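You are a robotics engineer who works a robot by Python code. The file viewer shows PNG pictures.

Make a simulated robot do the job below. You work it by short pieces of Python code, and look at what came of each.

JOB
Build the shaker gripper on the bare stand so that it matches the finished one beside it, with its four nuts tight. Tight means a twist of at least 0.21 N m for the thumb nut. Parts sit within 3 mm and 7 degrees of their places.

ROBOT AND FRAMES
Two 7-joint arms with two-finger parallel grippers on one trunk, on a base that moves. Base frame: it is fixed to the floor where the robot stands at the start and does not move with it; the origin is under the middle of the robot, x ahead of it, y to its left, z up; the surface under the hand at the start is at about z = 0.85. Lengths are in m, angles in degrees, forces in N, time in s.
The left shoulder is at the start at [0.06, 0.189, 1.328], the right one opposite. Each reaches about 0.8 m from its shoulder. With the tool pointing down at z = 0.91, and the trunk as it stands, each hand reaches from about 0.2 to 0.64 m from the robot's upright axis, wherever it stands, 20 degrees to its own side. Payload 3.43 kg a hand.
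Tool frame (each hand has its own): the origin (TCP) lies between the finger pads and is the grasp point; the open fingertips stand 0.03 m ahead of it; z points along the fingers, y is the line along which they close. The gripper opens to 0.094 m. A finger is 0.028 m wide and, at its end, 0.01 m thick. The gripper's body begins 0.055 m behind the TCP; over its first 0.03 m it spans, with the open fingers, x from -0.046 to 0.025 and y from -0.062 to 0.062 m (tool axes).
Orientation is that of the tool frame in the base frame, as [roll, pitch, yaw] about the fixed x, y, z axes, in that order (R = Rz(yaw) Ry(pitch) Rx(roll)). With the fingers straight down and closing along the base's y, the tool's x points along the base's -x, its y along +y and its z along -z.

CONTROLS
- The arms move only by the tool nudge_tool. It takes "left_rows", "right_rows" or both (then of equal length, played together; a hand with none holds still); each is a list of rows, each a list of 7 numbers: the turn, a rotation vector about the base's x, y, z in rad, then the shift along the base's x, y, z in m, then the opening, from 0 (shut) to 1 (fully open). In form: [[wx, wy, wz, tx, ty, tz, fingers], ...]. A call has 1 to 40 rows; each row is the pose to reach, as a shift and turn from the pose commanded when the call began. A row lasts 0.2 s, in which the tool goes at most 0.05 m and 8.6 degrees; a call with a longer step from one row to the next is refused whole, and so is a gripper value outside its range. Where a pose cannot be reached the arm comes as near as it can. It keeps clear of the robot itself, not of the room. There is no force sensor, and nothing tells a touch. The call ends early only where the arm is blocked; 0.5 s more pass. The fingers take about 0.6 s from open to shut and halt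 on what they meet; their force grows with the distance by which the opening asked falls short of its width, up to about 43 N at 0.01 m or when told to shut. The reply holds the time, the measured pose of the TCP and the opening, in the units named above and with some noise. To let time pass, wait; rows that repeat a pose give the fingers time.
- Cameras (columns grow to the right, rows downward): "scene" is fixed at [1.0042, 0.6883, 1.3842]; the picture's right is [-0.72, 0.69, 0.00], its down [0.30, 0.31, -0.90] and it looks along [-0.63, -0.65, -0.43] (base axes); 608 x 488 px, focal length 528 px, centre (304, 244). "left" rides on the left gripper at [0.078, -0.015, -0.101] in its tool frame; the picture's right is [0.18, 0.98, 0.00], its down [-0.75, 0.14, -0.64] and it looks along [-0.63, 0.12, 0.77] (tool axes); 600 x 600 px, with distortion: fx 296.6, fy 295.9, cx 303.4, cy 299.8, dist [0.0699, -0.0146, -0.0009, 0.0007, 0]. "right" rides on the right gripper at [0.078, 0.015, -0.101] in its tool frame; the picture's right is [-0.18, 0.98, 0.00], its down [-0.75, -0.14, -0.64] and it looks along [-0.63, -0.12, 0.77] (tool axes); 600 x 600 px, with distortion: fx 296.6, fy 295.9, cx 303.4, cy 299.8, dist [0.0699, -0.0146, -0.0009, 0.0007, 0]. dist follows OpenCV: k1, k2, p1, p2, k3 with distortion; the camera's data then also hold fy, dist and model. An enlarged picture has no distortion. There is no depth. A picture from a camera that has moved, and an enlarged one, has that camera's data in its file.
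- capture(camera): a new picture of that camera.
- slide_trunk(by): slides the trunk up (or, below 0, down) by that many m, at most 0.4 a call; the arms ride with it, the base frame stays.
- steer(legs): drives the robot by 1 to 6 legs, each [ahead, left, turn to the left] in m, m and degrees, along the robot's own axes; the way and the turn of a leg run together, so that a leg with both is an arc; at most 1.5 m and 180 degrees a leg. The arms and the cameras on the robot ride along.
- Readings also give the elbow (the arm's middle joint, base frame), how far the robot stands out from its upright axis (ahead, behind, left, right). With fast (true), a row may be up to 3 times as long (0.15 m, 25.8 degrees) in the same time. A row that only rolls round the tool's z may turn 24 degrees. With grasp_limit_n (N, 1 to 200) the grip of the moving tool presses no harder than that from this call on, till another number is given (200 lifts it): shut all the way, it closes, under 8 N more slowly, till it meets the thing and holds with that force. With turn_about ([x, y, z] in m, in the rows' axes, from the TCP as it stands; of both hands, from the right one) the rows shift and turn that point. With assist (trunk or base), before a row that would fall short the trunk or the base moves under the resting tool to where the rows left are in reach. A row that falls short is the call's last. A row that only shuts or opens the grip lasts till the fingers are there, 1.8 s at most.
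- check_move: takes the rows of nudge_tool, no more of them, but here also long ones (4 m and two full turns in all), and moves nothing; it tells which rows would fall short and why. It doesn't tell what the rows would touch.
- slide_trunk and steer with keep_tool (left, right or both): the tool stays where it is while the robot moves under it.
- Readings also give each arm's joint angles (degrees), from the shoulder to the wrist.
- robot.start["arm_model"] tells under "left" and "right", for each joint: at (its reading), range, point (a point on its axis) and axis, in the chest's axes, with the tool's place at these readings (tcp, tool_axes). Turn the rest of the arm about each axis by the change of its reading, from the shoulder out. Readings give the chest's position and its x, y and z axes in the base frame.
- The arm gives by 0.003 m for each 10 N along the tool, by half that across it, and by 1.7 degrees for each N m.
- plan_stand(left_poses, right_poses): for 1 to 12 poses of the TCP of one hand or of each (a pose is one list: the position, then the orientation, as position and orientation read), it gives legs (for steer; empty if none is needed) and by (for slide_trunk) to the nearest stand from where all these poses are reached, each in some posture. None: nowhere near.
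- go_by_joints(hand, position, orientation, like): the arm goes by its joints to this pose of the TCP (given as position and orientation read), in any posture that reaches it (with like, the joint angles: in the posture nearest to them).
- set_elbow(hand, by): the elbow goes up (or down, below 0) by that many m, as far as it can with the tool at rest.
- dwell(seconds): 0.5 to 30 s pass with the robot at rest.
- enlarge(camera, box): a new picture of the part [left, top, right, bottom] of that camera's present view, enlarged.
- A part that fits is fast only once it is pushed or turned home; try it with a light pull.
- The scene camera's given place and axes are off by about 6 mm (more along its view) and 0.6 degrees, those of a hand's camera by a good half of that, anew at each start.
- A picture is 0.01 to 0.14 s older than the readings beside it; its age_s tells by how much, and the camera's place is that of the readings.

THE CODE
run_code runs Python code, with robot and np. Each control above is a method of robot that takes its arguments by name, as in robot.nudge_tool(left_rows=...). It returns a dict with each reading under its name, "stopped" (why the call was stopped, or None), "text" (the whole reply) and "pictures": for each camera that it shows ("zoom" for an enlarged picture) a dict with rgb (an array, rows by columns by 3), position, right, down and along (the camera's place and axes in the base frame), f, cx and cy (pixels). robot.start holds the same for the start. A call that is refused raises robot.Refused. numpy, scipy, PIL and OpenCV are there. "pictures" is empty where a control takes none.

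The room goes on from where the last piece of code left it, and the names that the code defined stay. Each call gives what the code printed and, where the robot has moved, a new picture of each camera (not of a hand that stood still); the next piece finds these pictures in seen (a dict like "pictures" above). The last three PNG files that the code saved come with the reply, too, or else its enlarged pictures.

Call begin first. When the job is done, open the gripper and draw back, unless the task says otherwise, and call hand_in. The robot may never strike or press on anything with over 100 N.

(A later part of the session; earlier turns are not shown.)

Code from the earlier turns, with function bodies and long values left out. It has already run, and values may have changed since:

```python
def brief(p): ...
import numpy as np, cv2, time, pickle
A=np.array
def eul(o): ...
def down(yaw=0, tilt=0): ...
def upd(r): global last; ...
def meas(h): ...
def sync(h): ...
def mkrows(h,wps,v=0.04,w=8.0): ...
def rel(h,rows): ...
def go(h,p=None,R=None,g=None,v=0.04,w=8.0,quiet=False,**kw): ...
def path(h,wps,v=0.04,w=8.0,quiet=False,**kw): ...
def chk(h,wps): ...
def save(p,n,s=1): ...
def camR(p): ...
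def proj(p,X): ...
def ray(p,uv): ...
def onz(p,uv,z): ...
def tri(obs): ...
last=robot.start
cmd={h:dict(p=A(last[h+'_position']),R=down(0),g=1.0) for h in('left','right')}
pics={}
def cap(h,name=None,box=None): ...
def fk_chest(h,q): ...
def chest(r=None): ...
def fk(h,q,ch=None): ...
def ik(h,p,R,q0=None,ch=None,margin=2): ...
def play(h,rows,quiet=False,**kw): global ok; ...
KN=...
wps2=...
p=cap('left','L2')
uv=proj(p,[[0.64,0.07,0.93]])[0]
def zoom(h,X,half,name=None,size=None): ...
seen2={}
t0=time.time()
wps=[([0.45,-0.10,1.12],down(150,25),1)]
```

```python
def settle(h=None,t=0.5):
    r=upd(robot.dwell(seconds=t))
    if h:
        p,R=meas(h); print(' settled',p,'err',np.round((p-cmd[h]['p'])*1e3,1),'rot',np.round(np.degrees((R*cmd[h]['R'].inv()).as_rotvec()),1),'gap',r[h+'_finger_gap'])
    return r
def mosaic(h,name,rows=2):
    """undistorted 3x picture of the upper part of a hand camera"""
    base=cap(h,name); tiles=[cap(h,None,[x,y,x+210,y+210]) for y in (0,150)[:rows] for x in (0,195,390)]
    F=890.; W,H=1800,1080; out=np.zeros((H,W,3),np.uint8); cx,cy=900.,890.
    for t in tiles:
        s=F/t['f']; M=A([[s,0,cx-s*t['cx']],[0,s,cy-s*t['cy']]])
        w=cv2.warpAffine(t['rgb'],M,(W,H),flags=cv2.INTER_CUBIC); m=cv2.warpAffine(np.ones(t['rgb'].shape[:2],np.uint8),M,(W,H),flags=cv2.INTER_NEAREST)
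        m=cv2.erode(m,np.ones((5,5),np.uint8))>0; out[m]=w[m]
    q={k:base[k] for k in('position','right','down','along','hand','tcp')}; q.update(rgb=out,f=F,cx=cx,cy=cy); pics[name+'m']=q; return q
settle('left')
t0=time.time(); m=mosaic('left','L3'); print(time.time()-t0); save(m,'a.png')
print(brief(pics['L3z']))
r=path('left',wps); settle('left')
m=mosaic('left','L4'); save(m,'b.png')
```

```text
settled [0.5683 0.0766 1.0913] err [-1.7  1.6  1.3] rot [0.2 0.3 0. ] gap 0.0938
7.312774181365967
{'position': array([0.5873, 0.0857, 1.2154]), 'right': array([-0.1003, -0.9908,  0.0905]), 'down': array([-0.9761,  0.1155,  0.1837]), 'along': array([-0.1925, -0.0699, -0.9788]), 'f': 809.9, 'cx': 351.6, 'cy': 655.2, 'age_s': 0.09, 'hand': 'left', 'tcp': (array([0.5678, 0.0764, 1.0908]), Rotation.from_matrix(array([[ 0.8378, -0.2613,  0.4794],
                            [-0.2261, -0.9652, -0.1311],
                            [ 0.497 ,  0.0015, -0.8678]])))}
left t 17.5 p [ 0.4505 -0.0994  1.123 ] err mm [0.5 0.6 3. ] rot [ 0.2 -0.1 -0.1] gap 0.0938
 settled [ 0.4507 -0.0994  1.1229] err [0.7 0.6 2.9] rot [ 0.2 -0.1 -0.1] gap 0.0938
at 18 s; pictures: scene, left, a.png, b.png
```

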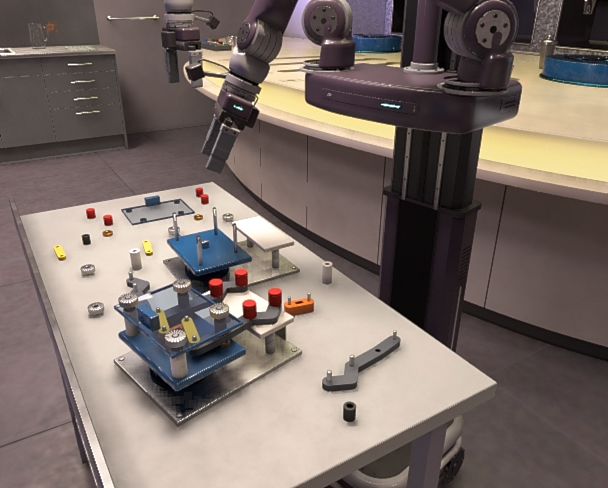

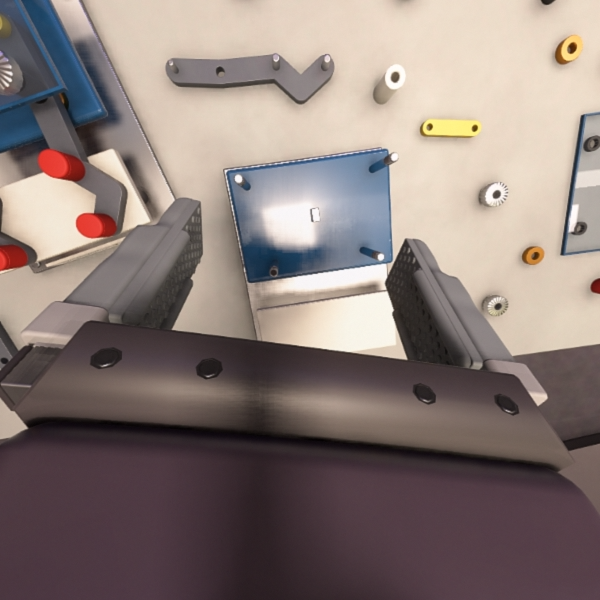

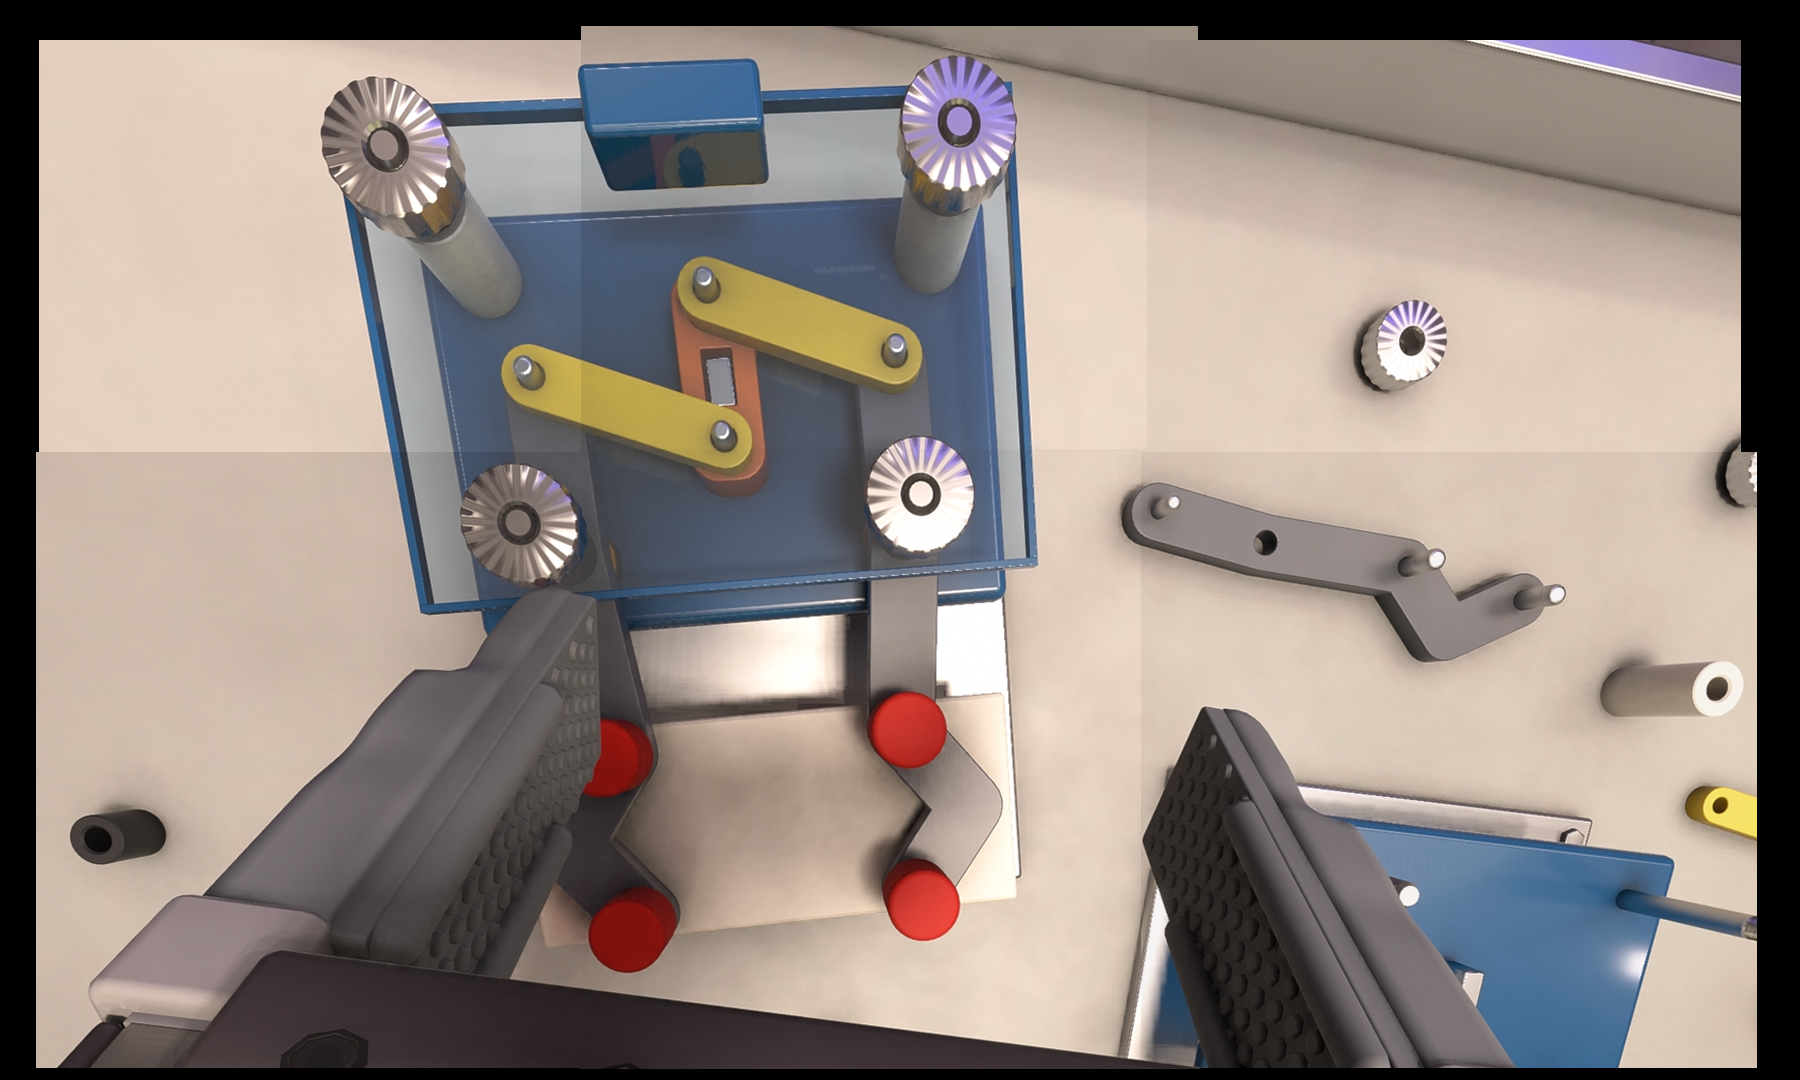

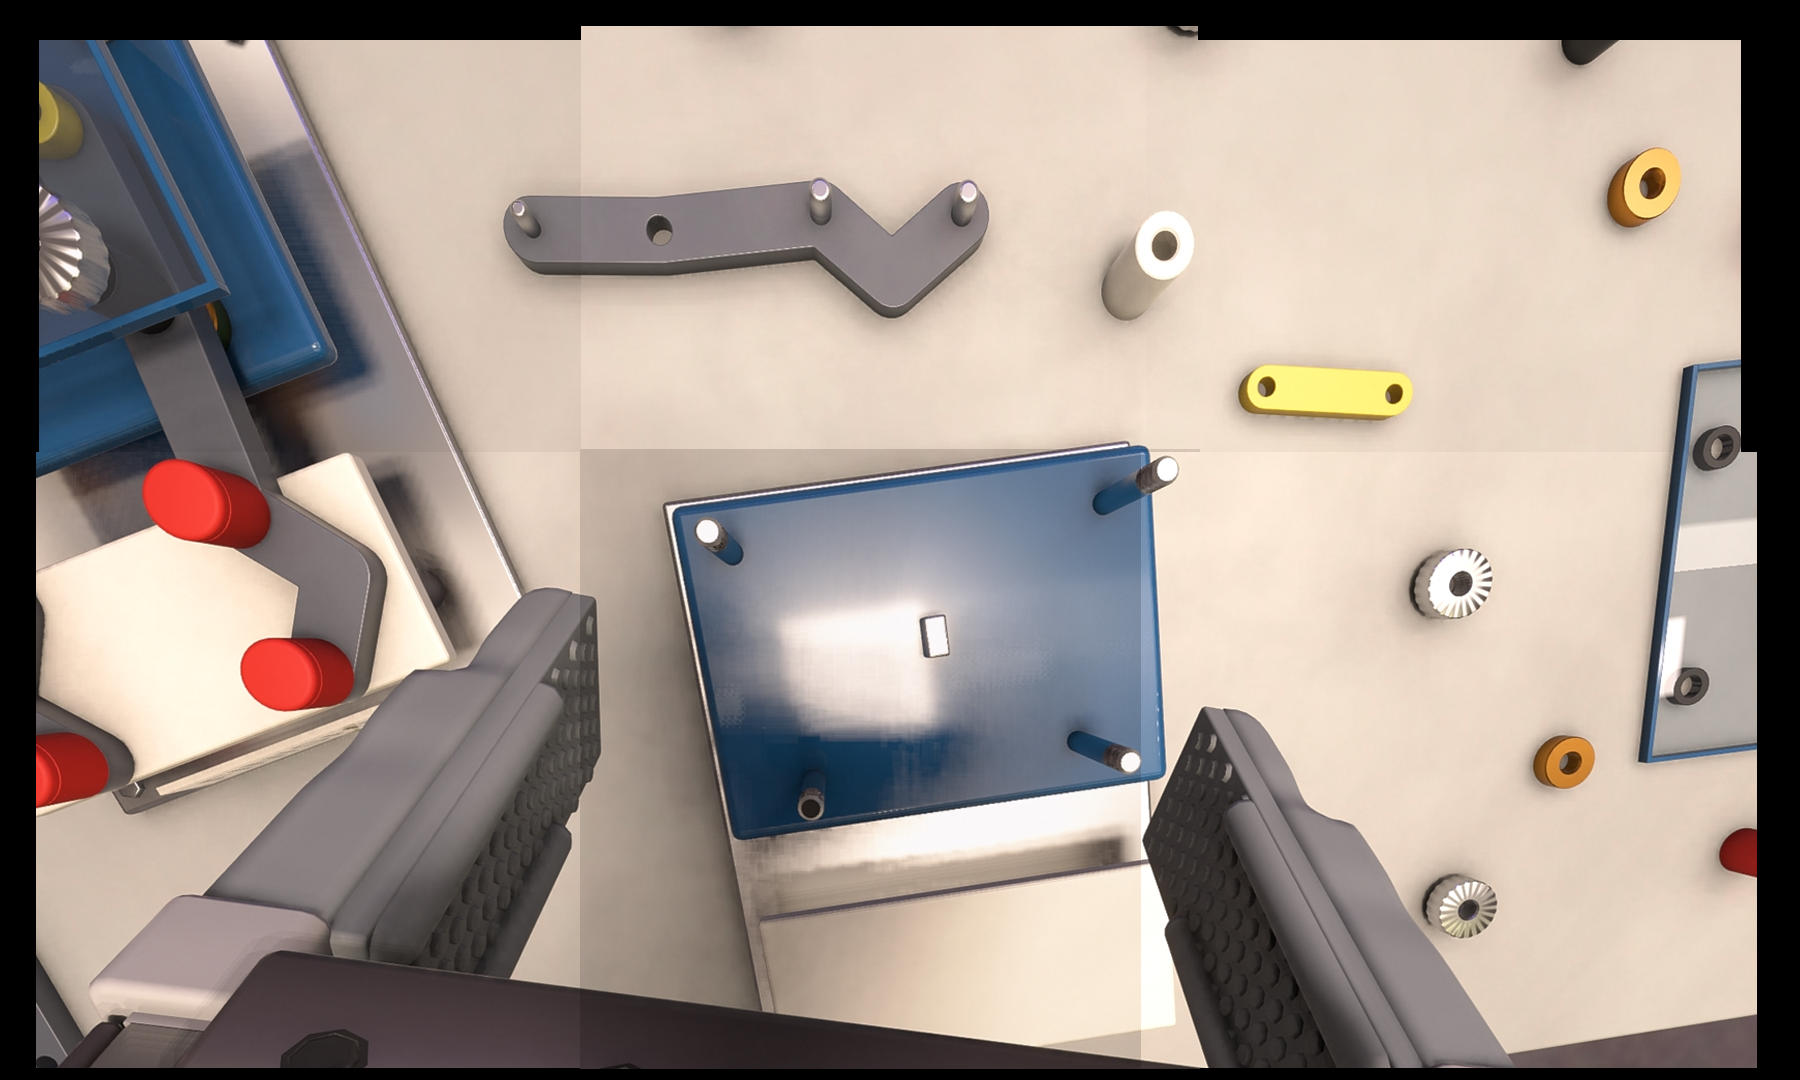

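```python
def view(h,name,p,R,via=()):
    wps=[(a,b,None) for a,b in via]+[(p,R,None)]
    t=chk(h,wps)
    if 'every row' not in t: print(name,t); return None
    path(h,wps,quiet=True); settle(h); return mosaic(h,name)
m=view('left','L5',[0.46,-0.10,1.06],down(75,0)); 
if m: save(m,'a.png')
m=view('left','L6',[0.42,-0.16,1.06],down(-20,0));
if m: save(m,'b.png')
m=view('left','L7',[0.44,-0.14,1.08],down(-100,10));
if m: save(m,'c.png')
```

```text
L5 left hand would fall short: row 1, 2, 3, 4 (row 1: joint 5 at its end (1 is at the shoulder); short by 0.008 m and 11.0 degrees; another posture of the arm reaches the last pose; with assist the robot looks for a place from which the rows are in reach)
L6 left hand would fall short: row 1, 2, 3, 4, 5, 6 (row 1: joint 5 at its end (1 is at the shoulder); short by 0.004 m and 9.0 degrees; another posture of the arm reaches the last pose; with assist the robot looks for a place from which the rows are in reach)
L7 left hand would fall short: row 5 (row 5: joint 3, 5 at its end (1 is at the shoulder); short by 0.006 m and 11.0 degrees; another posture of the arm reaches the last pose; with assist the robot looks for a place from which the rows are in reach)
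at 18 s; pictures: scene
```

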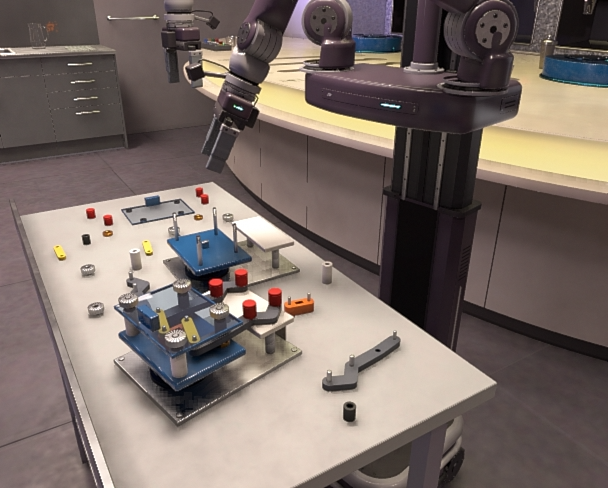

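```python
print(last['text'])
for a in ([0.46,-0.10,1.06],[0.42,-0.16,1.06]): print(ik('left',A(a),down(75),[-35,40,15,85,0,40,-40]))
```

```text
time: 18.0
left_position: [0.4507, -0.0994, 1.1229]
left_orientation: [-179.7, -25.0, -30.2]
left_finger_gap: 0.0938
left_joint angles: [-37.8, 49.3, -10.9, 115.1, 115.0, -3.8, 71.8]
left_elbow: [0.2529, 0.039, 1.5387]
right_position: [0.2637, -0.4848, 1.2027]
right_orientation: [179.9, -0.2, -179.9]
right_finger_gap: 0.0939
right_joint angles: [55.5, 17.2, 14.4, 109.5, 0.0, 38.9, -55.5]
right_elbow: [0.1497, -0.3198, 1.5965]
trunk travel left (down, up): [-0.902, 0.088]
robot x, y, heading: [-0.0017, -0.0016, 0.2]
stands out: [0.501, 0.23, 0.279, 0.547]
chest position: [0.0017, -0.0017, 1.3294]
chest axes: [[1.0, 0.0, -0.0012], [0.0, 1.0, 0.0017], [0.0012, -0.0017, 1.0]]
(array([-35.8319,  55.3024,  12.565 ,  71.5393,   0.0379,  40.5685, 110.8031]), 0.0003864728428893165)
(array([-44.1035,  56.9965,  11.4997,  69.3199,   0.031 ,  42.1558, 119.0805]), 0.0004010857579961612)
at 18 s; pictures: none, as the robot has not moved
```

```python
def gj(h,p,R,like=None):
    if like is None:
        q=A(last[h+'_joint angles']); s=1 if h=='left' else -1
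        az=np.degrees(np.arctan2(p[1]-s*0.189,p[0]-0.06)); yw=R.as_euler('ZYX',degrees=True)[0]-180; yw=(yw+180)%360-180
        like,e=ik(h,A(p),R,[s*az,45,15,85,0,35,np.clip(s*((yw-az+180)%360-180),-165,165)])
    r=upd(robot.go_by_joints(hand=h,position=[float(x) for x in p],orientation=[float(x) for x in R.as_euler('xyz',degrees=True)],like=[float(x) for x in like]))
    cmd[h].update(p=A(p,float),R=R)
    odd=[k for k in r if k not in KN]
    if r['stopped'] or odd: print('!!',r['stopped'],[(k,r[k]) for k in odd])
    if r['stopped']: sync(h)
    pp,RR=meas(h); print(h,'gj',pp,'err',np.round((pp-p)*1e3,1),'rot',np.round(np.degrees((RR*R.inv()).as_rotvec()),1),last[h+'_joint angles'])
gj('left',[0.46,-0.10,1.12],down(75,0))
m=view('left','L5',[0.46,-0.10,1.06],down(75,0)); 
if m: save(m,'a.png')
m=view('left','L6',[0.42,-0.16,1.06],down(-20,0));
if m: save(m,'b.png')
m=view('left','L7',[0.44,-0.14,1.08],down(-100,10));
if m: save(m,'c.png')
```

```text
left gj [ 0.459  -0.0998  1.1209] err [-1.   0.2  0.9] rot [ 0.1 -0.   0. ] [-35.8, 63.8, -22.7, 93.2, -0.1, 45.7, 110.9]
 settled [ 0.4595 -0.0999  1.0587] err [-0.5  0.1 -1.3] rot [0.2 0.  0. ] gap 0.0938
 settled [ 0.4219 -0.1599  1.0604] err [1.9 0.1 0.4] rot [ 0.1  0.1 -0.1] gap 0.0938
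 settled [ 0.4397 -0.1395  1.0812] err [-0.3  0.5  1.2] rot [ 0.3 -0.1 -0. ] gap 0.0938
at 28 s; pictures: scene, left, a.png, b.png, c.png
```

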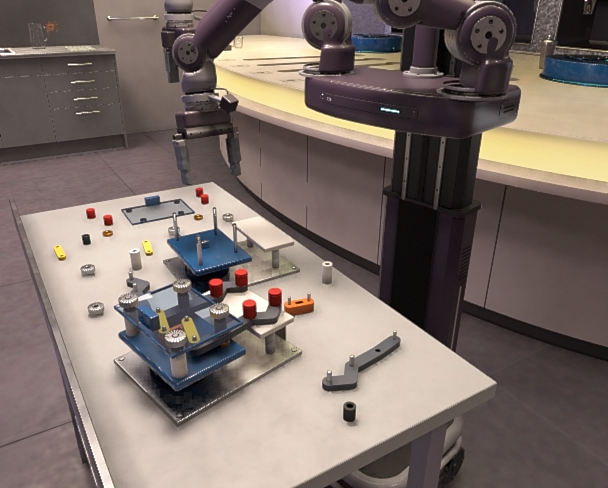

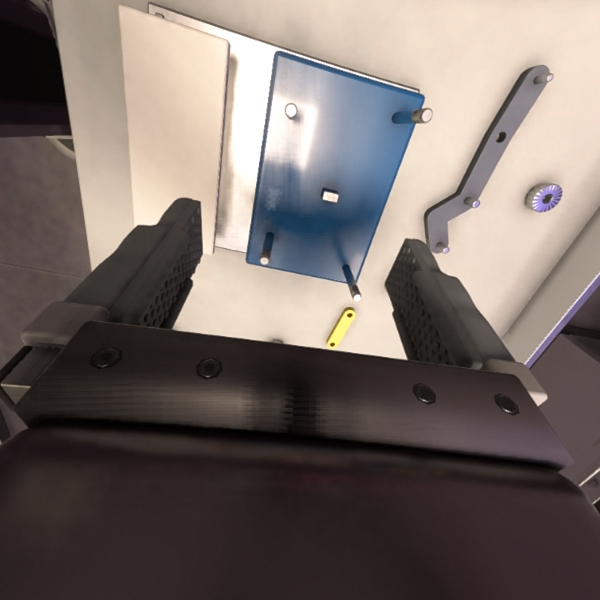

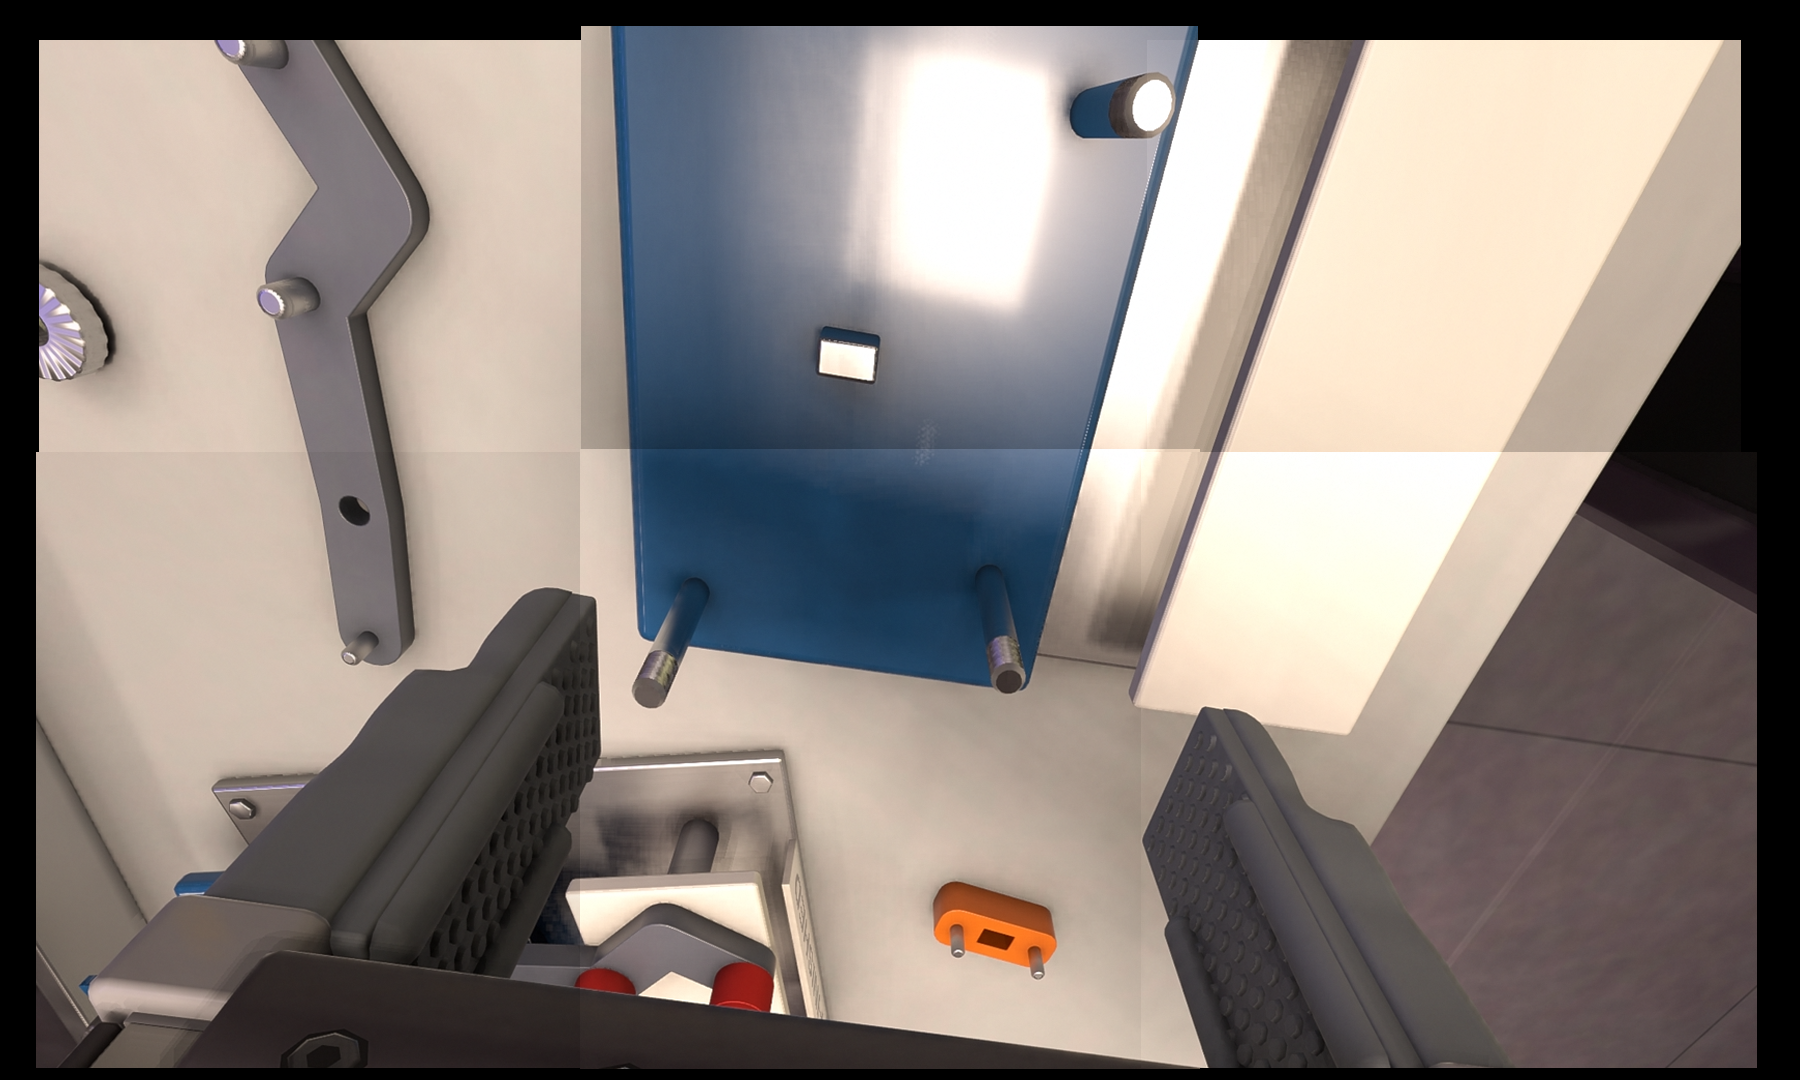

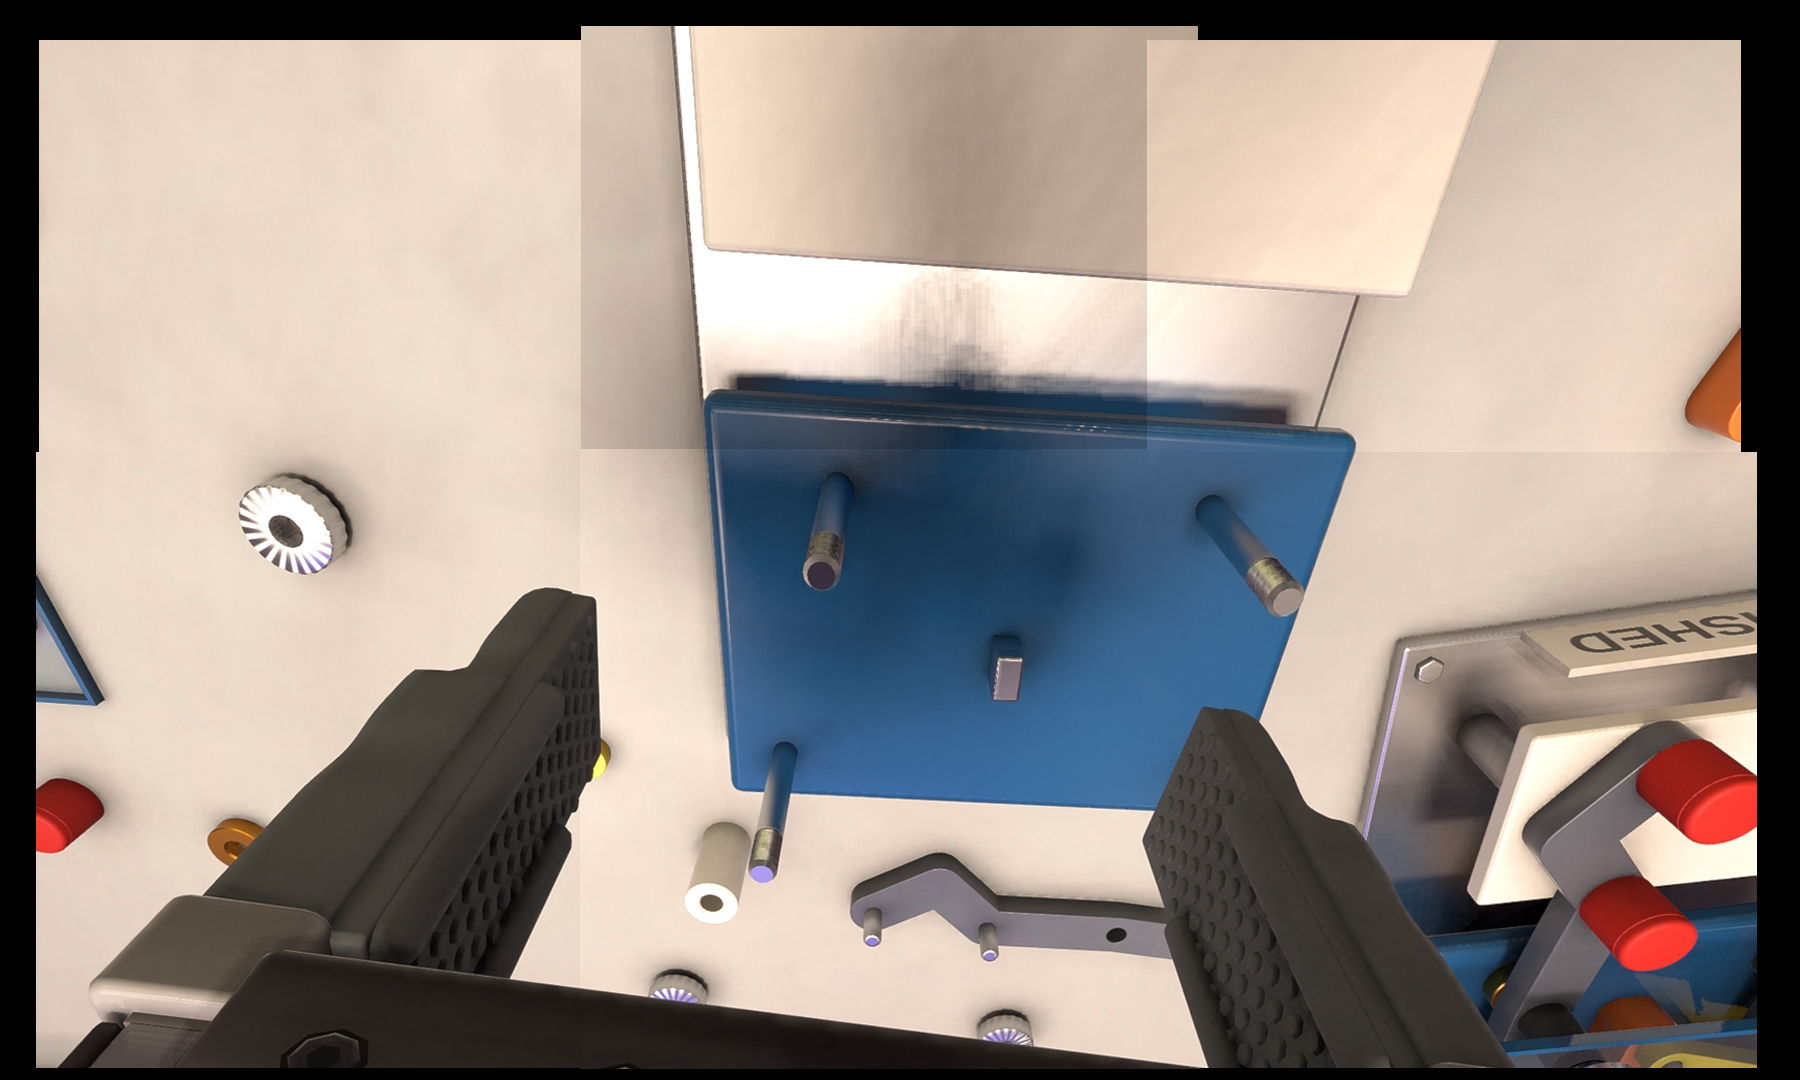

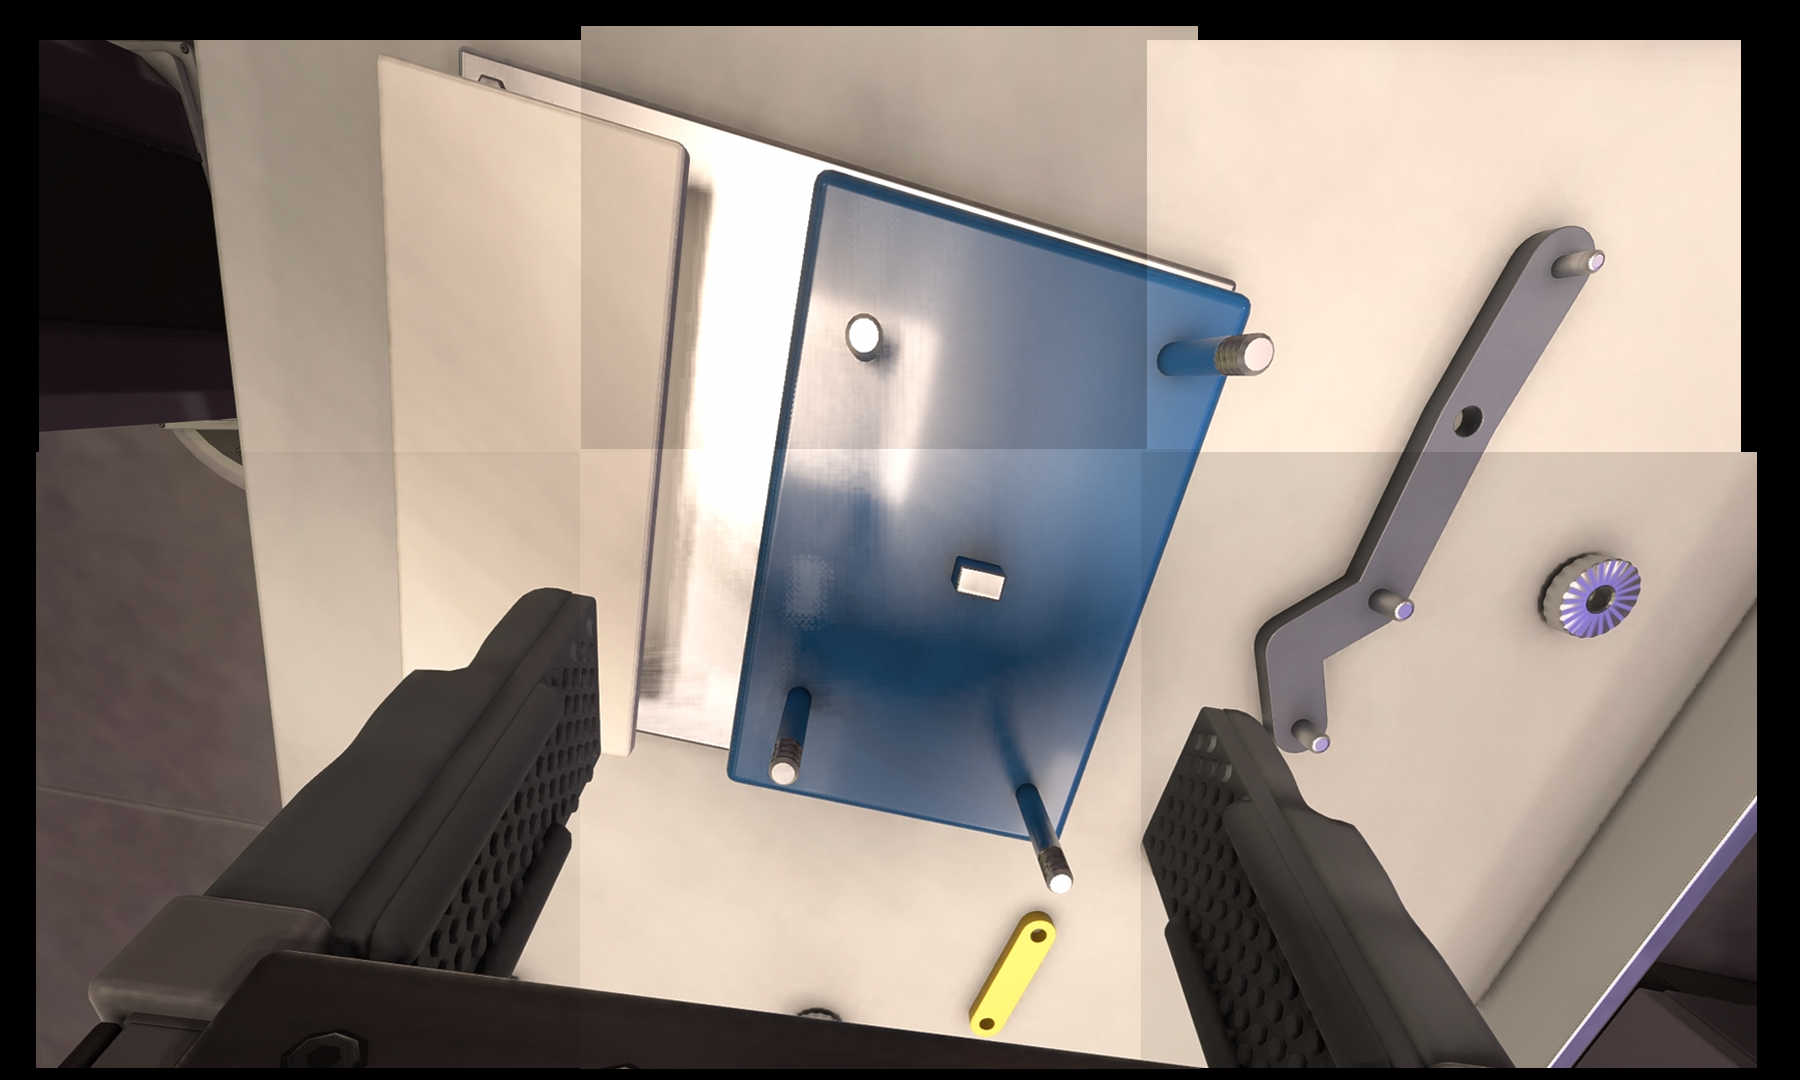

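```python
path('left',[([0.42,-0.05,1.12],down(-50,0),None),([0.38,0.25,1.12],down(0,0),None)])
print(last['left_joint angles'])
sync('right')
m=view('right','R1',[0.42,-0.17,1.06],down(-10,0));
if m: save(m,'a.png')
m=view('right','R2',[0.46,-0.16,1.07],down(90,0));
if m: save(m,'b.png')
m=view('right','R3',[0.47,-0.20,1.07],down(-90,5),via=[([0.46,-0.18,1.07],down(0,0))]);
if m: save(m,'c.png')
```

```text
left t 32.0 p [0.3816 0.2488 1.1168] err mm [ 1.6 -1.2 -3.2] rot [ 0.   0.2 -0.1] gap 0.0938
[10.7, 33.6, -0.5, 127.5, 0.2, 19.5, -11.1]
 settled [ 0.4204 -0.1682  1.0606] err [0.4 1.8 0.6] rot [-0.  -0.1  0.1] gap 0.0939
 settled [ 0.4587 -0.1576  1.0703] err [-1.3  2.4  0.3] rot [ 0.1 -0.  -0.3] gap 0.0939
 settled [ 0.4712 -0.1994  1.0711] err [1.2 0.6 1.1] rot [-0.4  0.2  0. ] gap 0.0939
at 45 s; pictures: scene, right, left, a.png, b.png, c.png
```

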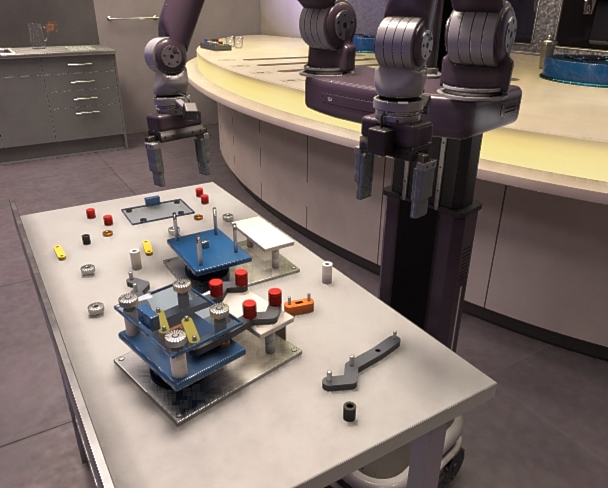

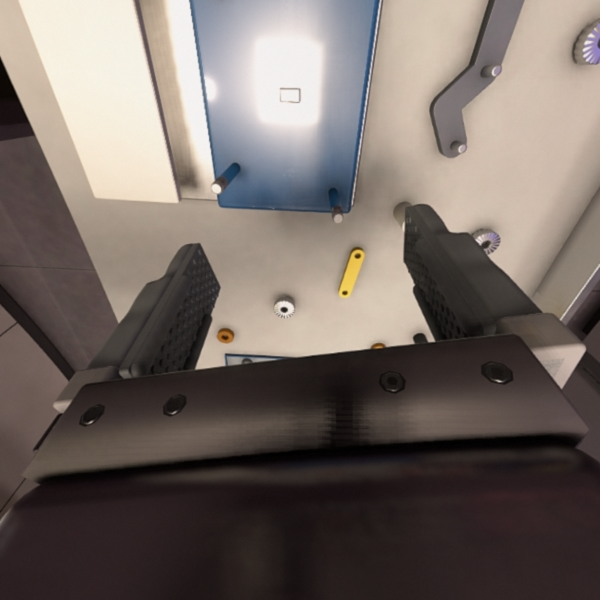

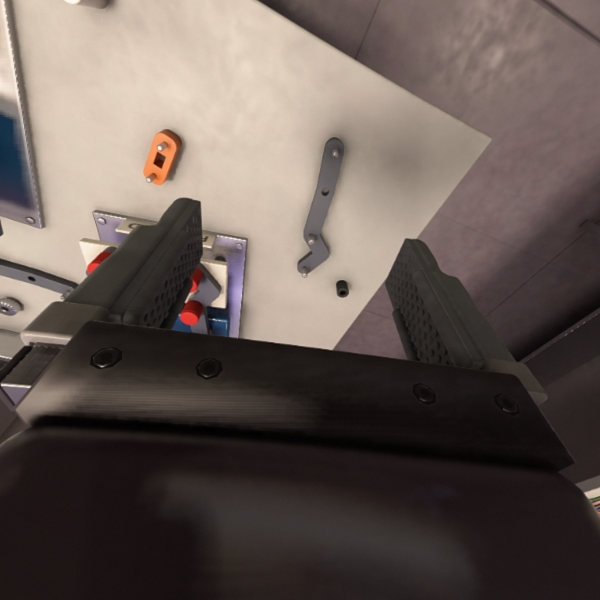

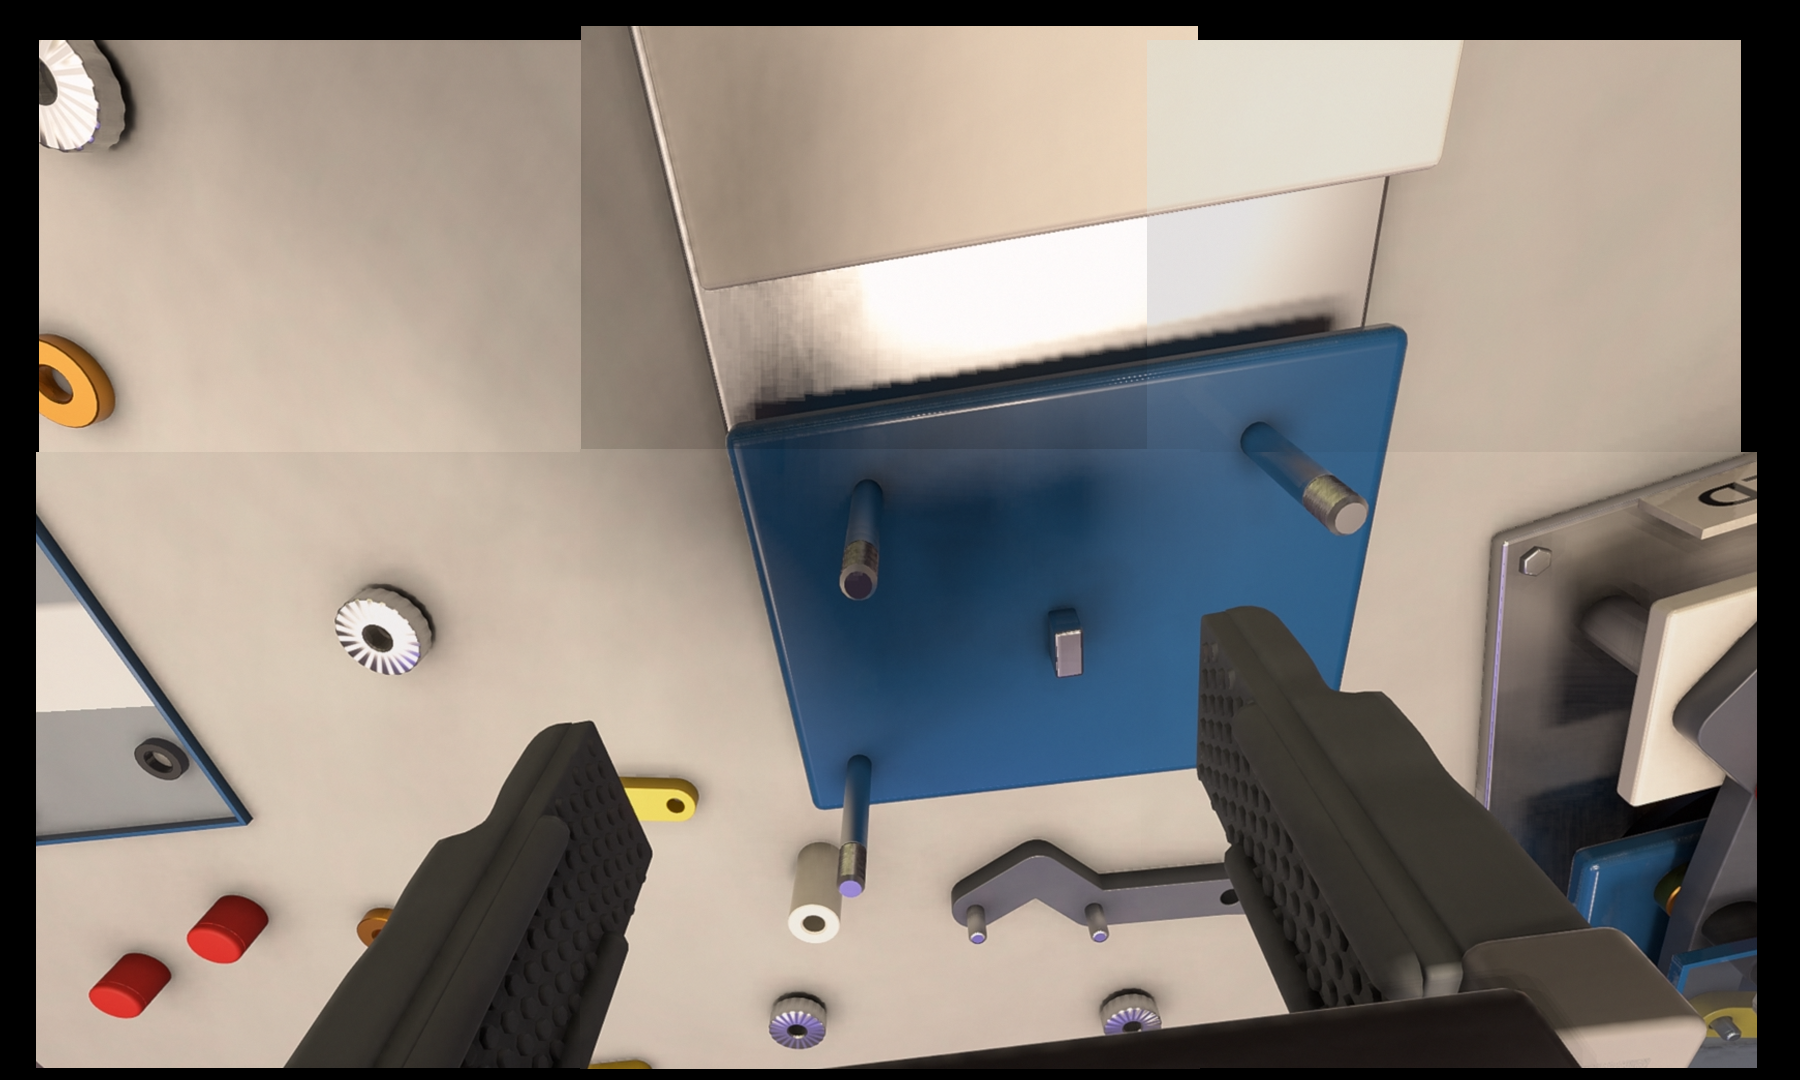

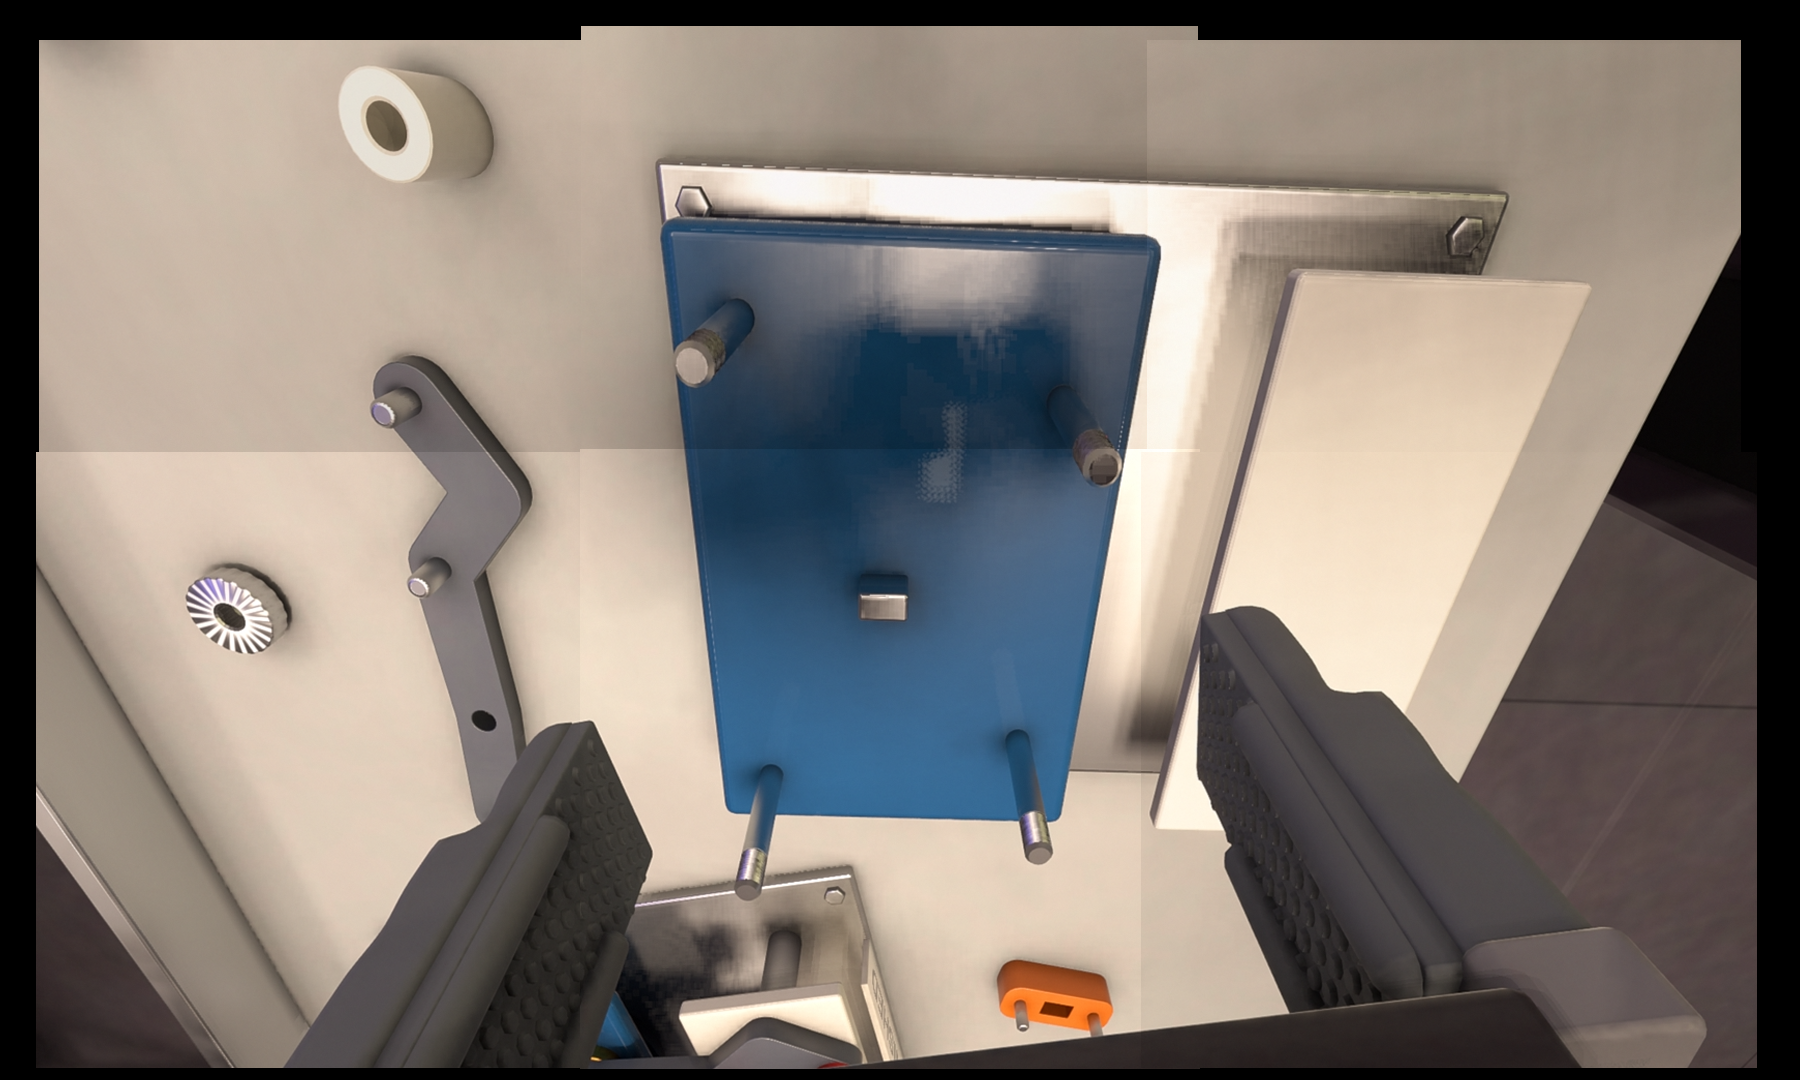

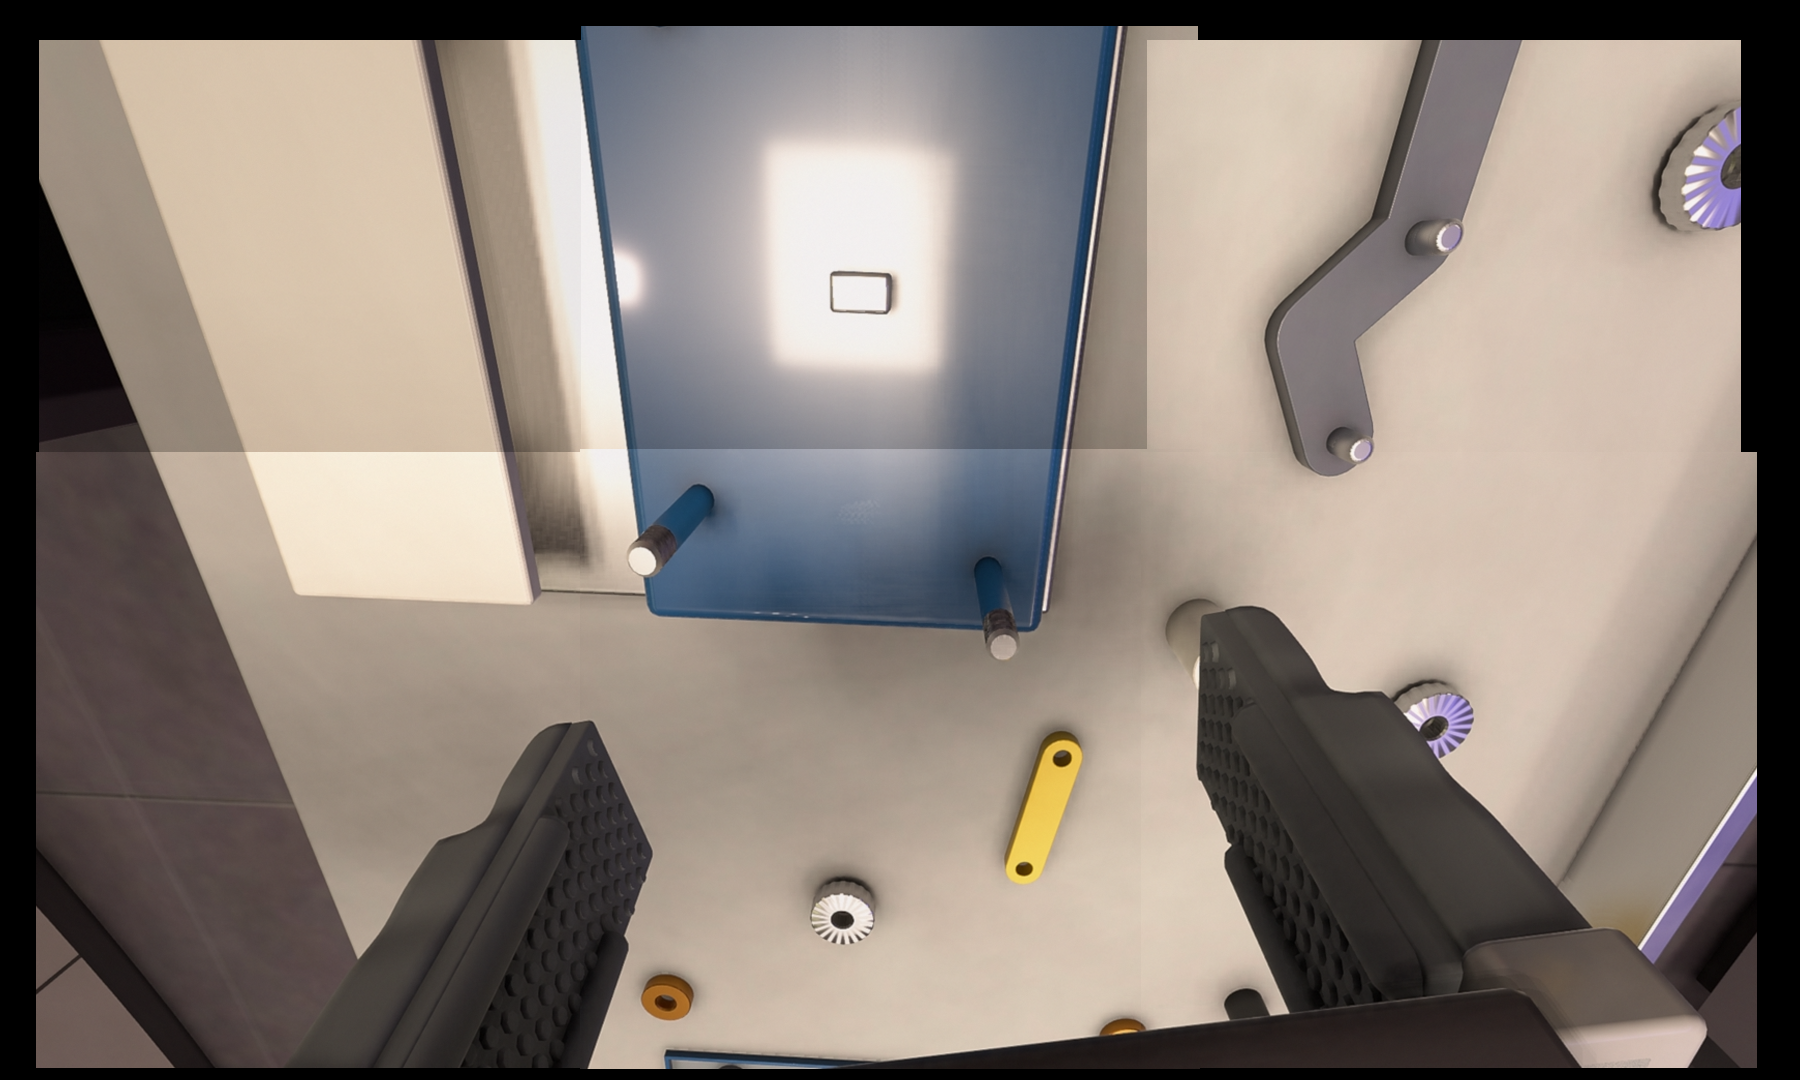

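```python
m=view('right','R4',[0.45,-0.36,1.08],down(-140,15));
if m: save(m,'a.png')
m=view('right','R5',[0.40,-0.50,1.08],down(-20,0),via=[([0.43,-0.42,1.08],down(-80,0))]);
if m: save(m,'b.png')
m=view('right','R6',[0.29,-0.50,1.06],down(-20,0));
if m: save(m,'c.png')
print(last['right_joint angles'])
```

```text
settled [ 0.4475 -0.3589  1.0808] err [-2.5  1.1  0.8] rot [-0.1  0.2  0.1] gap 0.0939
 settled [ 0.4005 -0.4995  1.0818] err [0.5 0.5 1.8] rot [ 0.1 -0.3 -0.3] gap 0.0939
 settled [ 0.2879 -0.4992  1.061 ] err [-2.1  0.8  1. ] rot [ 0.2 -0.1 -0.4] gap 0.0939
[53.8, 34.5, 25.6, 96.6, 0.4, 23.2, -33.8]
at 54 s; pictures: scene, right, a.png, b.png, c.png
```

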